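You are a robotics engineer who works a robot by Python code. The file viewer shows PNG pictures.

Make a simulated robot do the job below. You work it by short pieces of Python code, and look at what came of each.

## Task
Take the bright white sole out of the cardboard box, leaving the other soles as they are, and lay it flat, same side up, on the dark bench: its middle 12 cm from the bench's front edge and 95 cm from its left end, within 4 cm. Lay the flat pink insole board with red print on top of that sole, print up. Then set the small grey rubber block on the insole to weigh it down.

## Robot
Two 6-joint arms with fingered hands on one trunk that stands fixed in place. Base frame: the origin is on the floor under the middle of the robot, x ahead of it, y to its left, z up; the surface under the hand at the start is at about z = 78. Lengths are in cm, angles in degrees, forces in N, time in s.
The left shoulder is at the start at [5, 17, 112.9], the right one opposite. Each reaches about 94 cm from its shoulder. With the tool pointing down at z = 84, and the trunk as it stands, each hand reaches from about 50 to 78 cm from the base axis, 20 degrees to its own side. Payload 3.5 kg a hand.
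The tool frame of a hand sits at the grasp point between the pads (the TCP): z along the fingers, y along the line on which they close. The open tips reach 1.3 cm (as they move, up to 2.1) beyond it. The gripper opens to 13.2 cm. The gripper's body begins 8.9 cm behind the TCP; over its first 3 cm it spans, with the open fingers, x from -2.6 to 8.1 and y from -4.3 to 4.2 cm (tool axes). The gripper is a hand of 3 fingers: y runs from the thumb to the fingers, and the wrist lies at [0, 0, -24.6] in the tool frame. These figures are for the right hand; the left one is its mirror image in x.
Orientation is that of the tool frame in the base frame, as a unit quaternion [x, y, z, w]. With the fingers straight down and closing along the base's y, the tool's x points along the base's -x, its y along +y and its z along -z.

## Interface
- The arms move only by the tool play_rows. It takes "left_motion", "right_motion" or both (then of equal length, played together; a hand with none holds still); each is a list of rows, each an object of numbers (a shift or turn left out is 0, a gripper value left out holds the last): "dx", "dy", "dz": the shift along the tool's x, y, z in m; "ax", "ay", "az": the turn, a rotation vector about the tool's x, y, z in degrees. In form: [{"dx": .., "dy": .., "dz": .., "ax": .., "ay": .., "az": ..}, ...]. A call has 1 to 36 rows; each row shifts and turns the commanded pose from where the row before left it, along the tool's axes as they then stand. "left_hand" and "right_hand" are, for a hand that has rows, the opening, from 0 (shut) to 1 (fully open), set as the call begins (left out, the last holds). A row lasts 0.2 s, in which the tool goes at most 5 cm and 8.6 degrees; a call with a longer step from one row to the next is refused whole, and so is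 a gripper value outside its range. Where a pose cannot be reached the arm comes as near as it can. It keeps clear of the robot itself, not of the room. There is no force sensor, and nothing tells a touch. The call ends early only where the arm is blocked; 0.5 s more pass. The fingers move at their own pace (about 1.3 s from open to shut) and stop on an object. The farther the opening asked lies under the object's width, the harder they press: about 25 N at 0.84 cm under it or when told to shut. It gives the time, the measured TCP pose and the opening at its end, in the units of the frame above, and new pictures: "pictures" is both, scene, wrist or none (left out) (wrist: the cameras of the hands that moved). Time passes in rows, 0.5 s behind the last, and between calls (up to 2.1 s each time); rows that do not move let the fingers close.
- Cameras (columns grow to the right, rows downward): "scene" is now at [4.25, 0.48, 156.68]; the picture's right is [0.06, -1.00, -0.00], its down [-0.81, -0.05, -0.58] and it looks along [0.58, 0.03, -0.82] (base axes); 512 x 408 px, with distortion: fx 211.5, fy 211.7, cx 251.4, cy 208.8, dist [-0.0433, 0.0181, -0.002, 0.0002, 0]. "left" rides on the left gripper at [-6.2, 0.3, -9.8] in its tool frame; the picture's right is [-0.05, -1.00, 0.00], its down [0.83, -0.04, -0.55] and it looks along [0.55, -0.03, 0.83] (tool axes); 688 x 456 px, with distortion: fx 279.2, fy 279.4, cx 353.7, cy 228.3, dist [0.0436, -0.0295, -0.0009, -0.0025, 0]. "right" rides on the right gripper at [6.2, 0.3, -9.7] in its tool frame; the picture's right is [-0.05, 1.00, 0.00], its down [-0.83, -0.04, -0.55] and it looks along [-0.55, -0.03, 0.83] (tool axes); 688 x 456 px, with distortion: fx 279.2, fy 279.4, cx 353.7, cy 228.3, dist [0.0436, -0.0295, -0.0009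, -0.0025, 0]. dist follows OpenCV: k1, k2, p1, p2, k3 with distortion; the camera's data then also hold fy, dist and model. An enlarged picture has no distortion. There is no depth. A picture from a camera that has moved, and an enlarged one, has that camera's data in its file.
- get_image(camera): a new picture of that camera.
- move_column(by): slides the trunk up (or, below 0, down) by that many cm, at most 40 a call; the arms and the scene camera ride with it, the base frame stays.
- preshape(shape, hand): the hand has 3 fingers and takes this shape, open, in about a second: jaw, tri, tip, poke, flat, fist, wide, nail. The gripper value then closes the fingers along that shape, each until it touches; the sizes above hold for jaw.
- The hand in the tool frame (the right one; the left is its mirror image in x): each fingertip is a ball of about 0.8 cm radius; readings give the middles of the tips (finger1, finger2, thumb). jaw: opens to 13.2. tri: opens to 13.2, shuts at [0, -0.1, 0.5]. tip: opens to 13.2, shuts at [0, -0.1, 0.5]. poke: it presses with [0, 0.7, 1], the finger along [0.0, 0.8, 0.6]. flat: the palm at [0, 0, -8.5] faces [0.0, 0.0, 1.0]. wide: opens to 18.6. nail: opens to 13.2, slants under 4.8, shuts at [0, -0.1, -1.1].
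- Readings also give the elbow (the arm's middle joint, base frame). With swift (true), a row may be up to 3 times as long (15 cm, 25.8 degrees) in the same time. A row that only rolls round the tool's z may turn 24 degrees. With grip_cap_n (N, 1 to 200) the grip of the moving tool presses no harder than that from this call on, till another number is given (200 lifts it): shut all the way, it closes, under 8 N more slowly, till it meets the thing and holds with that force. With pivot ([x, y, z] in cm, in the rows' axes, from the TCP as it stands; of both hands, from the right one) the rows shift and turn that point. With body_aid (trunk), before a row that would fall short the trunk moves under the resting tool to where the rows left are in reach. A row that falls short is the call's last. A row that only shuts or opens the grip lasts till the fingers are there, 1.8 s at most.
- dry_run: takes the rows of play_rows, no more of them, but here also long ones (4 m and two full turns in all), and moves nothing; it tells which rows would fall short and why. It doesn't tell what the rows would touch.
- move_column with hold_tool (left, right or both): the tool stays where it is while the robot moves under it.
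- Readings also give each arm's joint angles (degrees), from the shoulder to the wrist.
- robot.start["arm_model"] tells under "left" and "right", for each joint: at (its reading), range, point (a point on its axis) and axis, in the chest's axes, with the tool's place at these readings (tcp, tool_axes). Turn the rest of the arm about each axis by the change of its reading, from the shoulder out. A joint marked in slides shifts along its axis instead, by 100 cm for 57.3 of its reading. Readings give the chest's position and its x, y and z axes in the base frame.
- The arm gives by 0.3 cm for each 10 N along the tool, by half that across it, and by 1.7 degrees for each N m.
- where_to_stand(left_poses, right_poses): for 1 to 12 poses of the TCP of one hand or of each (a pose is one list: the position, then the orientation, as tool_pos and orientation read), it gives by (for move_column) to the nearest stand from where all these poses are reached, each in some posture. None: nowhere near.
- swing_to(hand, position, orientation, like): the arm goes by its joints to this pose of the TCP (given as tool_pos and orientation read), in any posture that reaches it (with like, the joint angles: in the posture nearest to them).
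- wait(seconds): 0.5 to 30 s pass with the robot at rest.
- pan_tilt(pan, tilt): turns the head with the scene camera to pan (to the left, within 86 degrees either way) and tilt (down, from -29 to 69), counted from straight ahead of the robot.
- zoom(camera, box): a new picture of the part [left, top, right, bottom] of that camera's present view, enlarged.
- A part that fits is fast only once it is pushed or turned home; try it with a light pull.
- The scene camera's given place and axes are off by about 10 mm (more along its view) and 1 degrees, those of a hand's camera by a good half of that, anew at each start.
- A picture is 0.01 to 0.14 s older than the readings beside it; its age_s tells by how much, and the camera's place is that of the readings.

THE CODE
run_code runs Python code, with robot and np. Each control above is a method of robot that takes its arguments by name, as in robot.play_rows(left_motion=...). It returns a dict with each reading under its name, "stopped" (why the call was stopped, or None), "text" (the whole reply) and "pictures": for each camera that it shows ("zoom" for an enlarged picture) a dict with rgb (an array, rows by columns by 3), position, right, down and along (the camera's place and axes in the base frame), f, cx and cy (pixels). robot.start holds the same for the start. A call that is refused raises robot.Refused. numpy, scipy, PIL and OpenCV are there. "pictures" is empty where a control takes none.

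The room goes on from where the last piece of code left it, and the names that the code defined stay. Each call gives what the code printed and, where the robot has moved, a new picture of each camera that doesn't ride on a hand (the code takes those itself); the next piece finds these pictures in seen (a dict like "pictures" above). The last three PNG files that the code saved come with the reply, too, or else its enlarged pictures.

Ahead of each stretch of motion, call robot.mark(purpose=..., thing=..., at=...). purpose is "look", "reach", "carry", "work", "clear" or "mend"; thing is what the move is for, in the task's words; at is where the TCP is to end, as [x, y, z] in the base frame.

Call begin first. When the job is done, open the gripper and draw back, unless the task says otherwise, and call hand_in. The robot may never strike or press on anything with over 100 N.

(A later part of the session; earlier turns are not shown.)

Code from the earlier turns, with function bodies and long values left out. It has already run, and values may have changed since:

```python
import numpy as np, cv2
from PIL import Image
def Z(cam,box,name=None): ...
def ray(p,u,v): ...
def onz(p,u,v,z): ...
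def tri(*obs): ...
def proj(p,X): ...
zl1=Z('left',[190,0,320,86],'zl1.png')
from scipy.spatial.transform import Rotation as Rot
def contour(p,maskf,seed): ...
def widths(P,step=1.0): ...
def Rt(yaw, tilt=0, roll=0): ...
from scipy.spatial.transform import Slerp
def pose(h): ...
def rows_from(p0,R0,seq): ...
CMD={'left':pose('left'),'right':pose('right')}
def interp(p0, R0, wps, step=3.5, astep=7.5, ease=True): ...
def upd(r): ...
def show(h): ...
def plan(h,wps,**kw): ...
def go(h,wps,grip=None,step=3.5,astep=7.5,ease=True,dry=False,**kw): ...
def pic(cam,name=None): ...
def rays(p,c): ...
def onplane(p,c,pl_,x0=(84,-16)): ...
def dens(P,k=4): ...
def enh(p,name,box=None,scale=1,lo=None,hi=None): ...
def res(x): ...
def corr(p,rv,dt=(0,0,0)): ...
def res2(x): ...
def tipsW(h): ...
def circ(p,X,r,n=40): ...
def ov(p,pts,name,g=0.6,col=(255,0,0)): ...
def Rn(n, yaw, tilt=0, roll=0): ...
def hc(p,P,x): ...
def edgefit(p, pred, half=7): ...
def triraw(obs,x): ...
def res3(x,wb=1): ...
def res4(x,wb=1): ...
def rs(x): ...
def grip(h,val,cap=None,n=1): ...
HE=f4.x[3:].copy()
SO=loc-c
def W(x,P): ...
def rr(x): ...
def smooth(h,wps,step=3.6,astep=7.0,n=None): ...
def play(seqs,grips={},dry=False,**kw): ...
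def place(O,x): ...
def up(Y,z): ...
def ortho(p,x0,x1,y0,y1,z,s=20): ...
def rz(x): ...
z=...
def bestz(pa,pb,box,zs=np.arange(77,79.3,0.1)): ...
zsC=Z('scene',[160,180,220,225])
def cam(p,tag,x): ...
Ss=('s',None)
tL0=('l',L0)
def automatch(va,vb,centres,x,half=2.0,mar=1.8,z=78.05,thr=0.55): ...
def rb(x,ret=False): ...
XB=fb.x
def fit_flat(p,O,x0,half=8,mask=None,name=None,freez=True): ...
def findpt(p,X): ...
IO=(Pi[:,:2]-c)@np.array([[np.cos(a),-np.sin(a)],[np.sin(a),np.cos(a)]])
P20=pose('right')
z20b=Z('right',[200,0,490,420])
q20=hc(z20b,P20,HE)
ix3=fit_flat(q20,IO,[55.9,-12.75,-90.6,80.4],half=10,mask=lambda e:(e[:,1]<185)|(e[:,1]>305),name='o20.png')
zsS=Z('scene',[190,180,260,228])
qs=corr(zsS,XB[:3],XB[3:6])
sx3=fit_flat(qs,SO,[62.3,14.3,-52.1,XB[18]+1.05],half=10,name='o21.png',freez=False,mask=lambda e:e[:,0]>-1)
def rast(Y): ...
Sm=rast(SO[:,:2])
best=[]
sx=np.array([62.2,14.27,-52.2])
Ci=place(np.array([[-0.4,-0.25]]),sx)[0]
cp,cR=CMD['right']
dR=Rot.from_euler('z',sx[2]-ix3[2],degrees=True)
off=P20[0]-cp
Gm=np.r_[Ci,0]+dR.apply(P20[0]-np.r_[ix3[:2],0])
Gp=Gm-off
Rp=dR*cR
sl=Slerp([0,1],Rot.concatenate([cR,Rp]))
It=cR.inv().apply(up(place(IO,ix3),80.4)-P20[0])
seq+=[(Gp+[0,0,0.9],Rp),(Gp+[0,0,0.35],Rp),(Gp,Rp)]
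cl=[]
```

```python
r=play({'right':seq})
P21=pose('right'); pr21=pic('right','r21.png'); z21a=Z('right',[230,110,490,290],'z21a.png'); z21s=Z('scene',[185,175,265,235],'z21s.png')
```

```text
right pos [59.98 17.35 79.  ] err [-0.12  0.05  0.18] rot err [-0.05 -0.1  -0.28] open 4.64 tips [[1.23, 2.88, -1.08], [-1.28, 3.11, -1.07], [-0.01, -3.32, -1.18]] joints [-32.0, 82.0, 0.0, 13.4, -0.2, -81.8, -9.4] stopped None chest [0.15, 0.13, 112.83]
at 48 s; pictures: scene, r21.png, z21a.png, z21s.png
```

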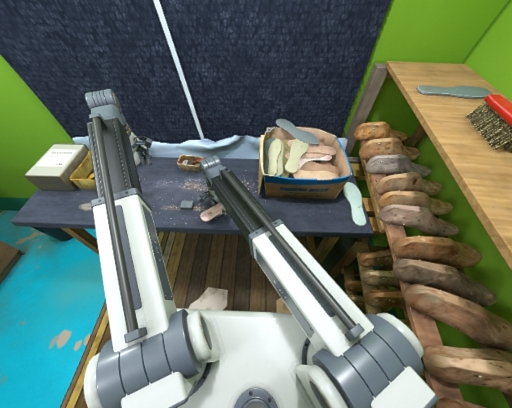

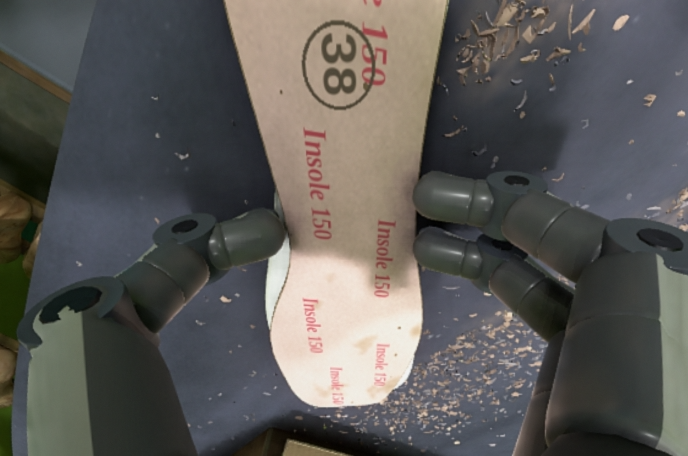

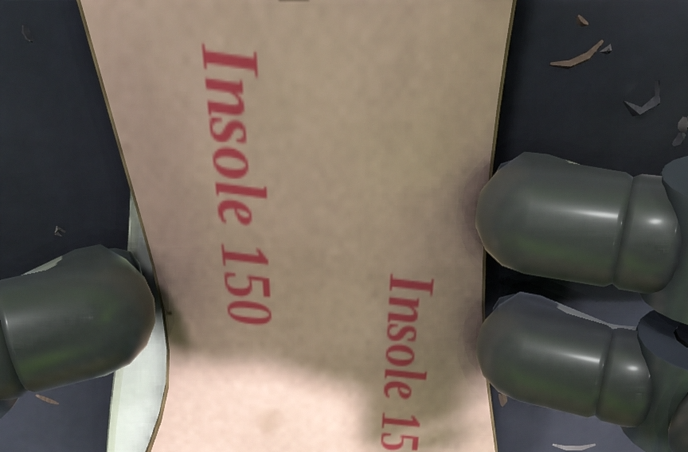

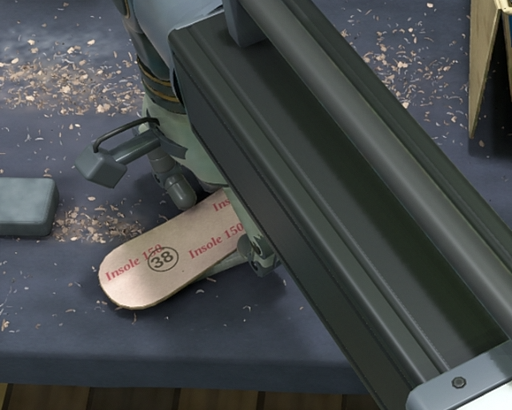

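```python
robot.mark(purpose='clear',thing='pink insole board',at=[60.1,17.3,83.5])
cp,cR=CMD['right']
r=play({'right':[(cp+[0,0,z],cR) for z in (0.25,0.35,0.45,0.9,2.2,4.0,5.0)]},{'right':0.415})
P22=pose('right'); pr22=pic('right','r22.png'); z22s=Z('scene',[170,175,250,235],'z22s.png')
```

```text
right pos [60.15 17.35 83.76] err [ 0.05  0.05 -0.06] rot err [-0.15 -0.06 -0.28] open 5.23 tips [[1.15, 3.64, -0.6], [-1.19, 3.54, -0.57], [-0.02, -3.54, -0.88]] joints [-31.9, 86.2, 0.0, 13.1, -0.2, -86.1, -9.4] stopped None chest [0.16, 0.13, 112.82]
at 50 s; pictures: scene, r22.png, z22s.png
```

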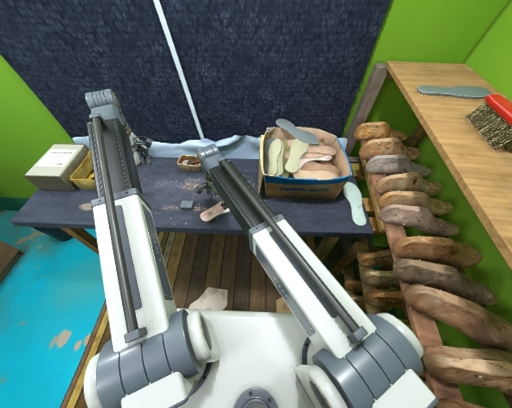

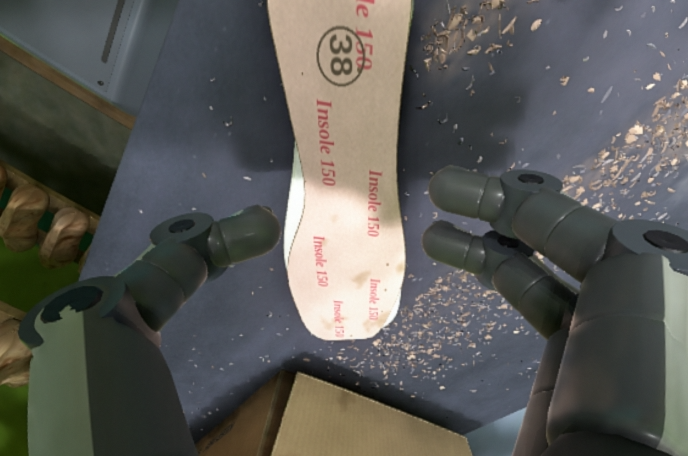

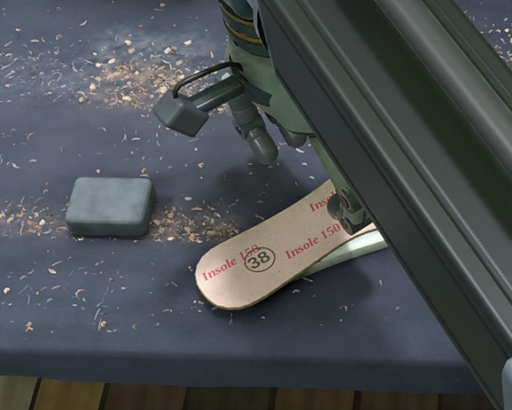

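```python
ql=cam(zl1,tL0,XB); qs=cam(zsC,Ss,XB)
for a,b in zip([(190,50),(438,63),(452,277),(216,265)],[(189,190),(285,192),(274,250),(175,246)]): print(tri((ql,*a),(qs,*b)))
print('bottom near',onz(qs,180,265,XB[18]).round(2),onz(qs,277,267,XB[18]).round(2),'bench',XB[18])
zlD2=Z('left',[310,0,400,40],'zlD2.png')
```

```text
(array([62.84, 34.8 , 80.49]), [0.07, 0.07])
(array([62.88, 29.68, 80.46]), [0.06, 0.06])
(array([59.1 , 29.67, 80.37]), [0.06, 0.06])
(array([59.06, 34.8 , 80.6 ]), [0.06, 0.06])
bottom near [59.27 35.07 78.6 ] [59.28 29.89 78.6 ] bench 78.60187066302973
at 50 s; pictures: zlD2.png
```

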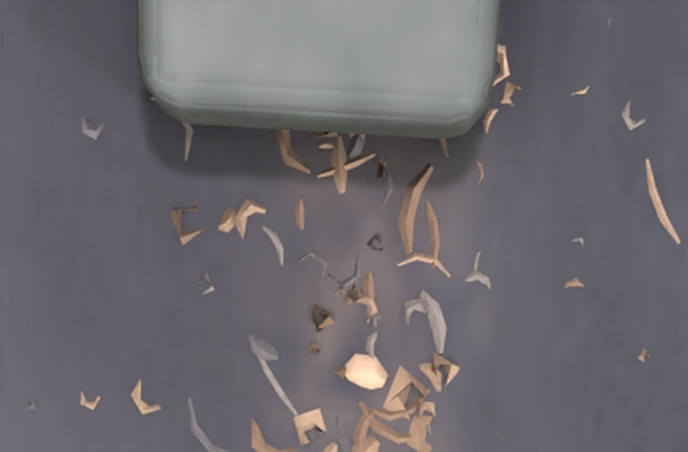

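```python
robot.mark(purpose='reach',thing='small grey rubber block',at=[61,32.3,79.6])
cp,cR=CMD['right']
sr=smooth('right',[([57.5,8,93],cR),([54,-18,104],Rt(-40))],step=3.8)
sL=smooth('left',[([60.8,34.5,91],Rt(-90)),([61.05,32.2,84],Rt(-90))],n=len(sr))
r=play({'right':sr,'left':sL},{'right':1.0,'left':0.53},grip_cap_n=20)
L23=pose('left'); pl23=pic('left','l23.png'); z23=Z('left',[230,30,480,260],'z23.png'); z23s=Z('scene',[170,175,270,240],'z23s.png')
```

```text
right pos [ 53.85 -17.83 104.08] err [-0.15  0.17  0.08] rot err [ 0.11 -0.04 -0.35] open 13.18 tips [[1.21, 7.31, 0.47], [-1.16, 7.42, 0.49], [0.02, -7.54, 0.39]] joints [1.2, 108.1, 0.0, 5.3, 0.2, -108.1, -50.9] stopped None chest [0.16, 0.07, 112.82]
left pos [61.05 32.18 84.13] err [ 0.   -0.02  0.13] rot err [-0.08 -0.41 -0.16] open 6.97 tips [[-1.2, 4.27, 0.47], [1.22, 4.36, 0.48], [-0.04, -4.34, 0.37]] joints [15.3, 86.0, 0.0, 9.1, 0.2, -85.6, -15.4] stopped None chest [0.16, 0.07, 112.82]
at 53 s; pictures: scene, l23.png, z23.png, z23s.png
```

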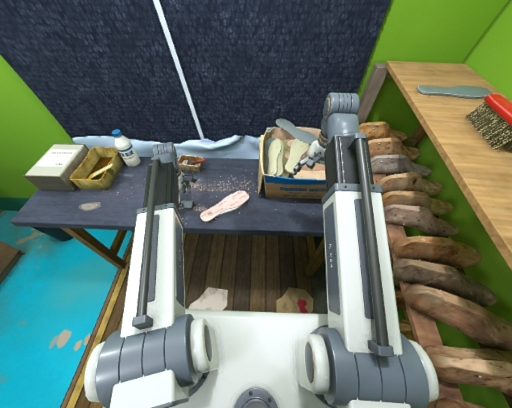

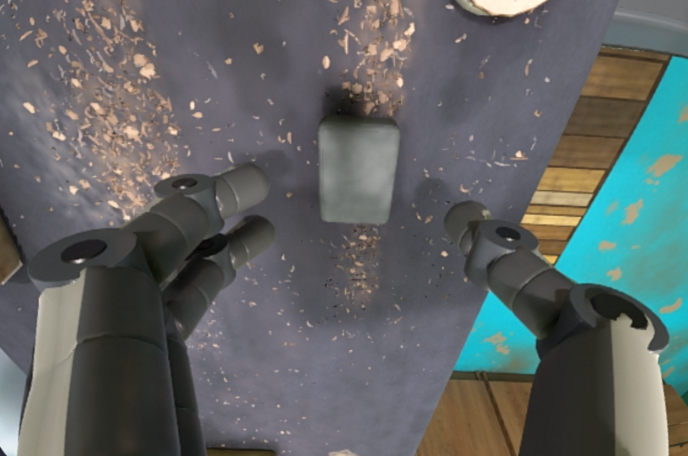

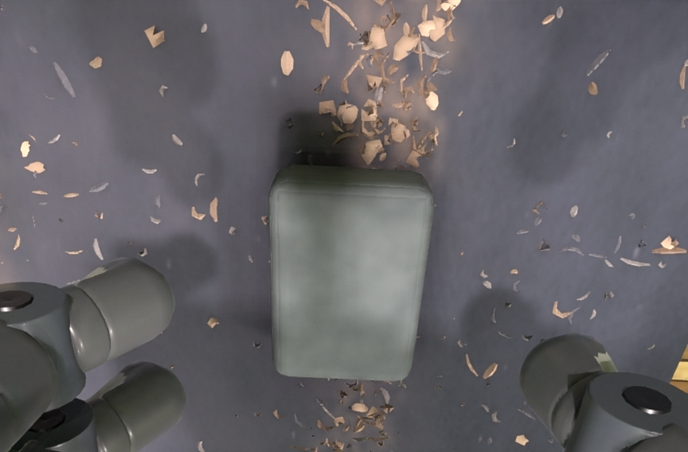

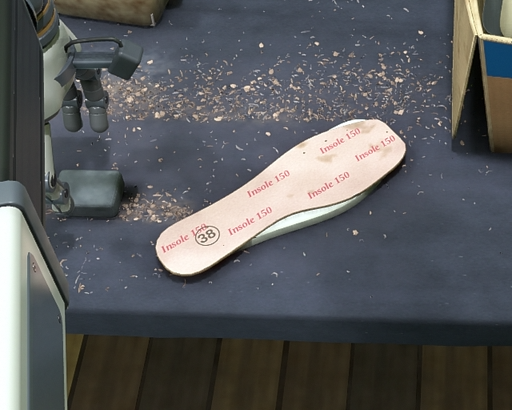

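```python
HL=XB[6:12].copy(); HL[5]+=0.3
q=hc(z23,L23,HL); B=np.array([onz(q,a,b,80.0) for a,b in [(271,188),(433,194),(410,381),(274,376)]]); print(B.round(2),B.mean(0).round(2))
Bc=B.mean(0)
if np.linalg.norm(Bc[:2]-[61,32.25])<1:
    G=np.array([Bc[0],Bc[1],79.55]); cR=CMD['left'][1]
    r=play({'left':smooth('left',[(G,cR)],step=1.5,n=4)})
    r=grip('left',0.0,cap=15,n=2)
    L24=pose('left'); z24=Z('left',[230,90,490,290],'z24.png'); z24s=Z('scene',[165,180,225,225],'z24s.png')
```

```text
[[63.09 29.86 80.  ]
 [59.24 29.79 80.  ]
 [59.16 35.1  80.  ]
 [63.12 35.16 80.  ]] [61.15 32.48 80.  ]
left pos [61.08 32.41 79.57] err [-0.07 -0.07  0.02] rot err [-0.08 -0.41 -0.16] open 6.97 tips [[-1.2, 4.27, 0.47], [1.22, 4.36, 0.48], [-0.04, -4.34, 0.37]] joints [15.5, 81.8, 0.0, 9.5, 0.2, -81.3, -15.7] stopped None chest [0.16, 0.07, 112.82]
left pos [61.06 32.42 79.53] err [-0.09 -0.06 -0.02] rot err [-0.08 -0.41 -0.16] open 3.57 tips [[-1.24, 2.61, 0.49], [1.1, 2.57, 0.5], [-0.08, -2.62, 0.37]] joints [15.5, 81.7, 0.0, 9.5, 0.2, -81.3, -15.7] stopped None chest [0.16, 0.07, 112.82]
at 56 s; pictures: scene, z24.png, z24s.png
```

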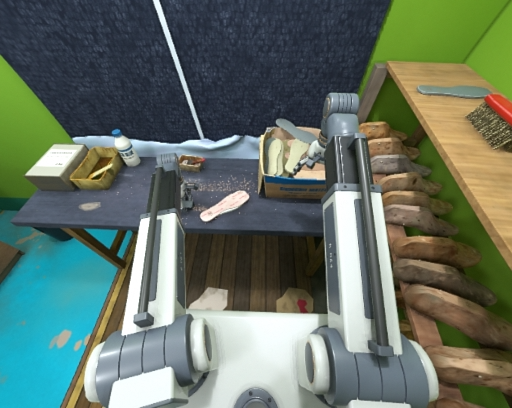

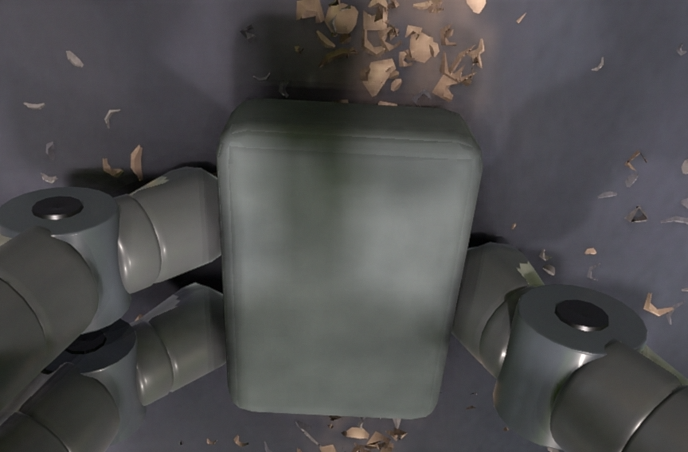

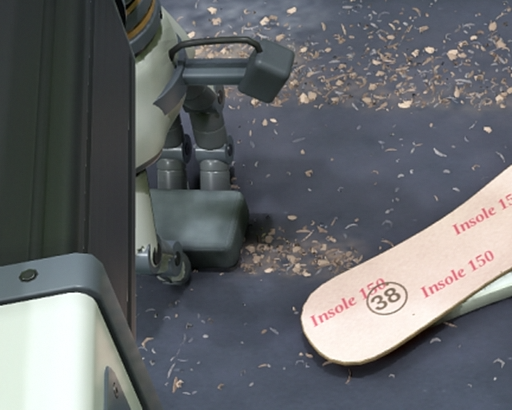

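```python
cp,cR=CMD['left']; T=place(np.array([[0.7,-0.1]]),sx)[0]; G=np.r_[T,80.78]; Rp=Rt(-52); print(G)
robot.mark(purpose='carry',thing='small grey rubber block',at=[round(float(v),1) for v in G])
seq=smooth('left',[(cp+[0,-0.4,2.6],cR),([61.9,23,83.8],Rt(-71)),(G+[0,0.3,2.0],Rp)],step=2.6,astep=5.5)+[(G+[0,0,1.1],Rp),(G+[0,0,0.4],Rp),(G,Rp)]
r=play({'left':seq})
L25=pose('left'); z25=Z('left',[180,30,540,330],'z25.png'); z25s=Z('scene',[190,175,265,235],'z25s.png')
```

```text
[62.55001944 13.65560079 80.78      ]
left pos [62.54 13.9  80.99] err [-0.01  0.24  0.21] rot err [ 0.11 -0.31 -0.46] open 3.54 tips [[-1.24, 2.61, 0.49], [1.1, 2.57, 0.5], [-0.08, -2.62, 0.37]] joints [-3.2, 83.0, 0.0, 9.0, -0.1, -82.6, 40.8] stopped None chest [0.22, -0.1, 112.91]
at 60 s; pictures: scene, z25.png, z25s.png
```

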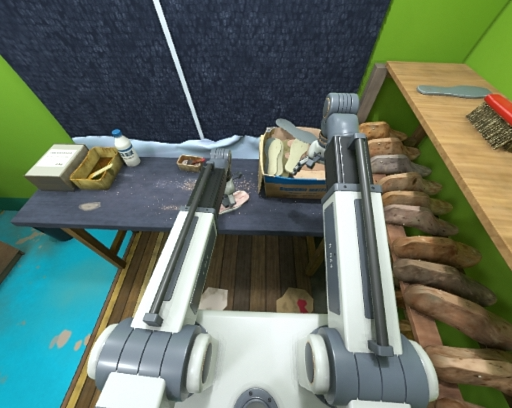

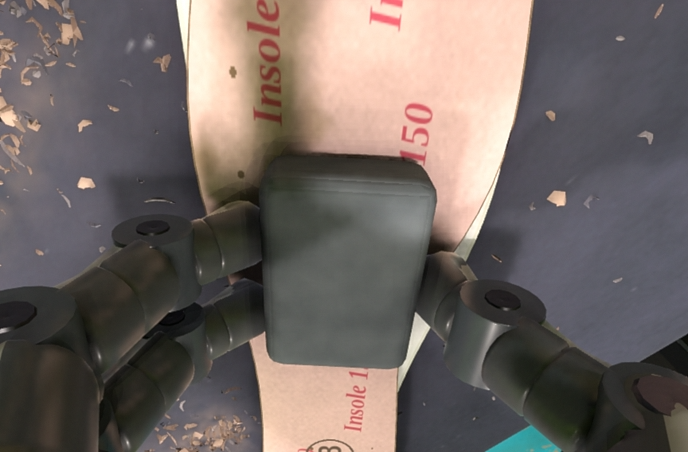

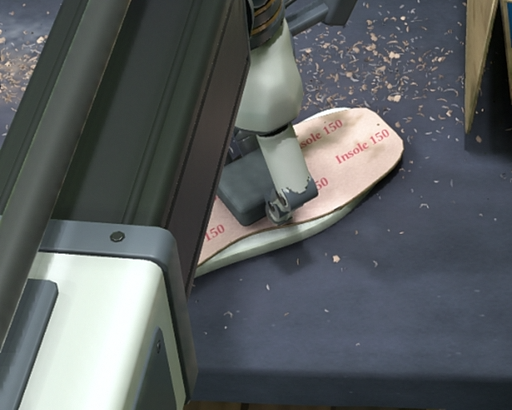

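```python
robot.mark(purpose='clear',thing='small grey rubber block',at=[54,36,104])
cp,cR=CMD['left']
r=play({'left':[(cp+[0,0,z],cR) for z in (0,0,0.1,0.8,2.6,5.0)]},{'left':0.45})
r=play({'left':smooth('left',[([60,19,93],cR),([54,36,104],Rt(-35))],step=3.8)},{'left':1.0})
zF=Z('scene',[190,175,265,235],'zF.png'); zG=Z('scene',[250,110,375,235],'zG.png'); pF=pic('right','rF.png')
```

```text
left pos [62.46 13.83 85.95] err [-0.09  0.17  0.17] rot err [ 0.21 -0.36 -0.57] open 5.93 tips [[-1.18, 3.76, 0.46], [1.2, 3.83, 0.51], [0.02, -3.79, 0.48]] joints [-3.2, 87.9, 0.0, 8.8, -0.1, -87.5, 40.7] stopped None chest [0.22, -0.1, 112.91]
left pos [ 53.87  36.06 104.26] err [-0.13  0.06  0.26] rot err [-0.25 -0.04 -0.02] open 13.15 tips [[-1.19, 7.38, 0.59], [1.14, 7.33, 0.65], [0.03, -7.51, 0.35]] joints [21.5, 107.2, 0.0, 7.4, 0.3, -107.1, 33.6] stopped None chest [0.21, -0.06, 112.91]
at 65 s; pictures: scene, zF.png, zG.png, rF.png
```

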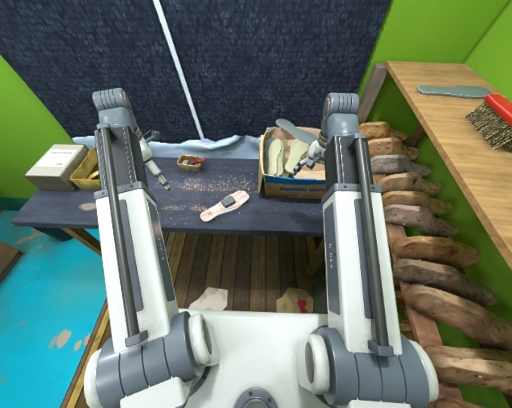

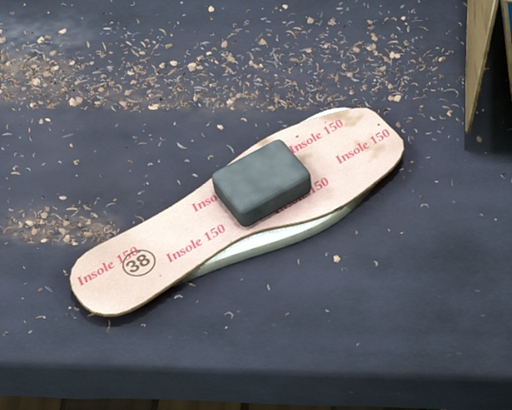

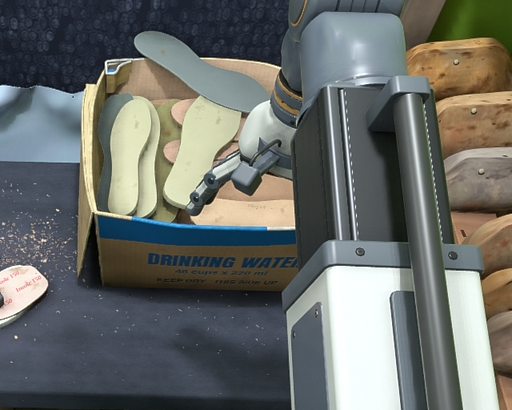

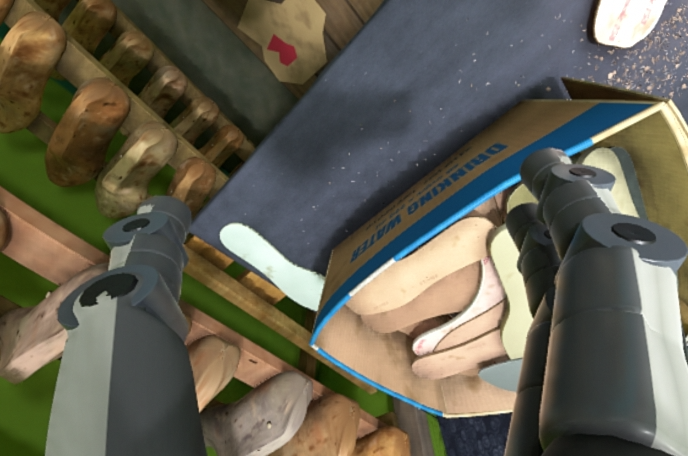

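```python
qs=corr(zF,XB[:3],XB[3:6])
fi=fit_flat(qs,IO,[61.8,14.4,-52.2,XB[18]+1.3],half=6,freez=False)
sm=place(np.array([[-0.6,0]]),sx3)[0]
print('sole middle from front edge',round(sm[0]-XB[19]-XB[20]*sm[1],1),'from left end',round(109.63-sm[1],1))
ov(zF,proj(qs,up(place(SO,sx3),XB[18]+1.05)[::8]),'oF.png',g=1,col=(0,255,0))
zH=Z('scene',[230,100,370,240]); Image.fromarray(np.hstack([z['rgb'] if False else np.array(Image.open('z0.png'))[30:300,110:400],zH['rgb'][30:300,110:400]])).save('cmp.png')
```

```text
fit [ 61.83  14.7  -52.12  79.9 ] med 0.27 427
sole middle from front edge 11.8 from left end 94.9
at 65 s; pictures: oF.png, cmp.png
```

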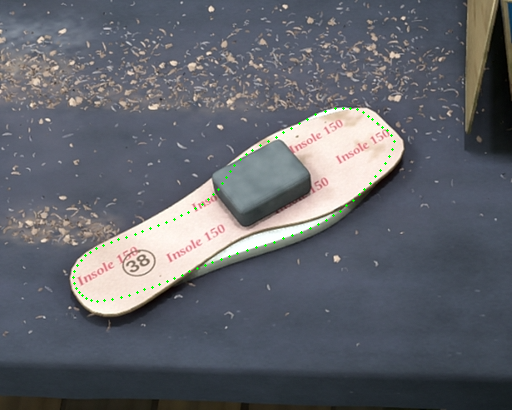

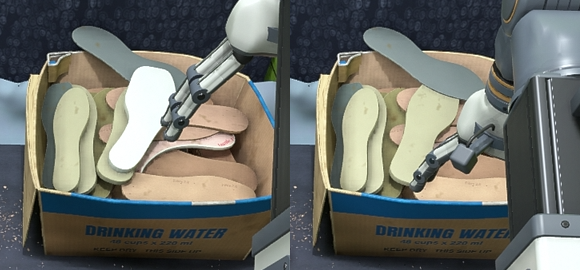

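Request:
hand_in()

```text
Handed in.
```

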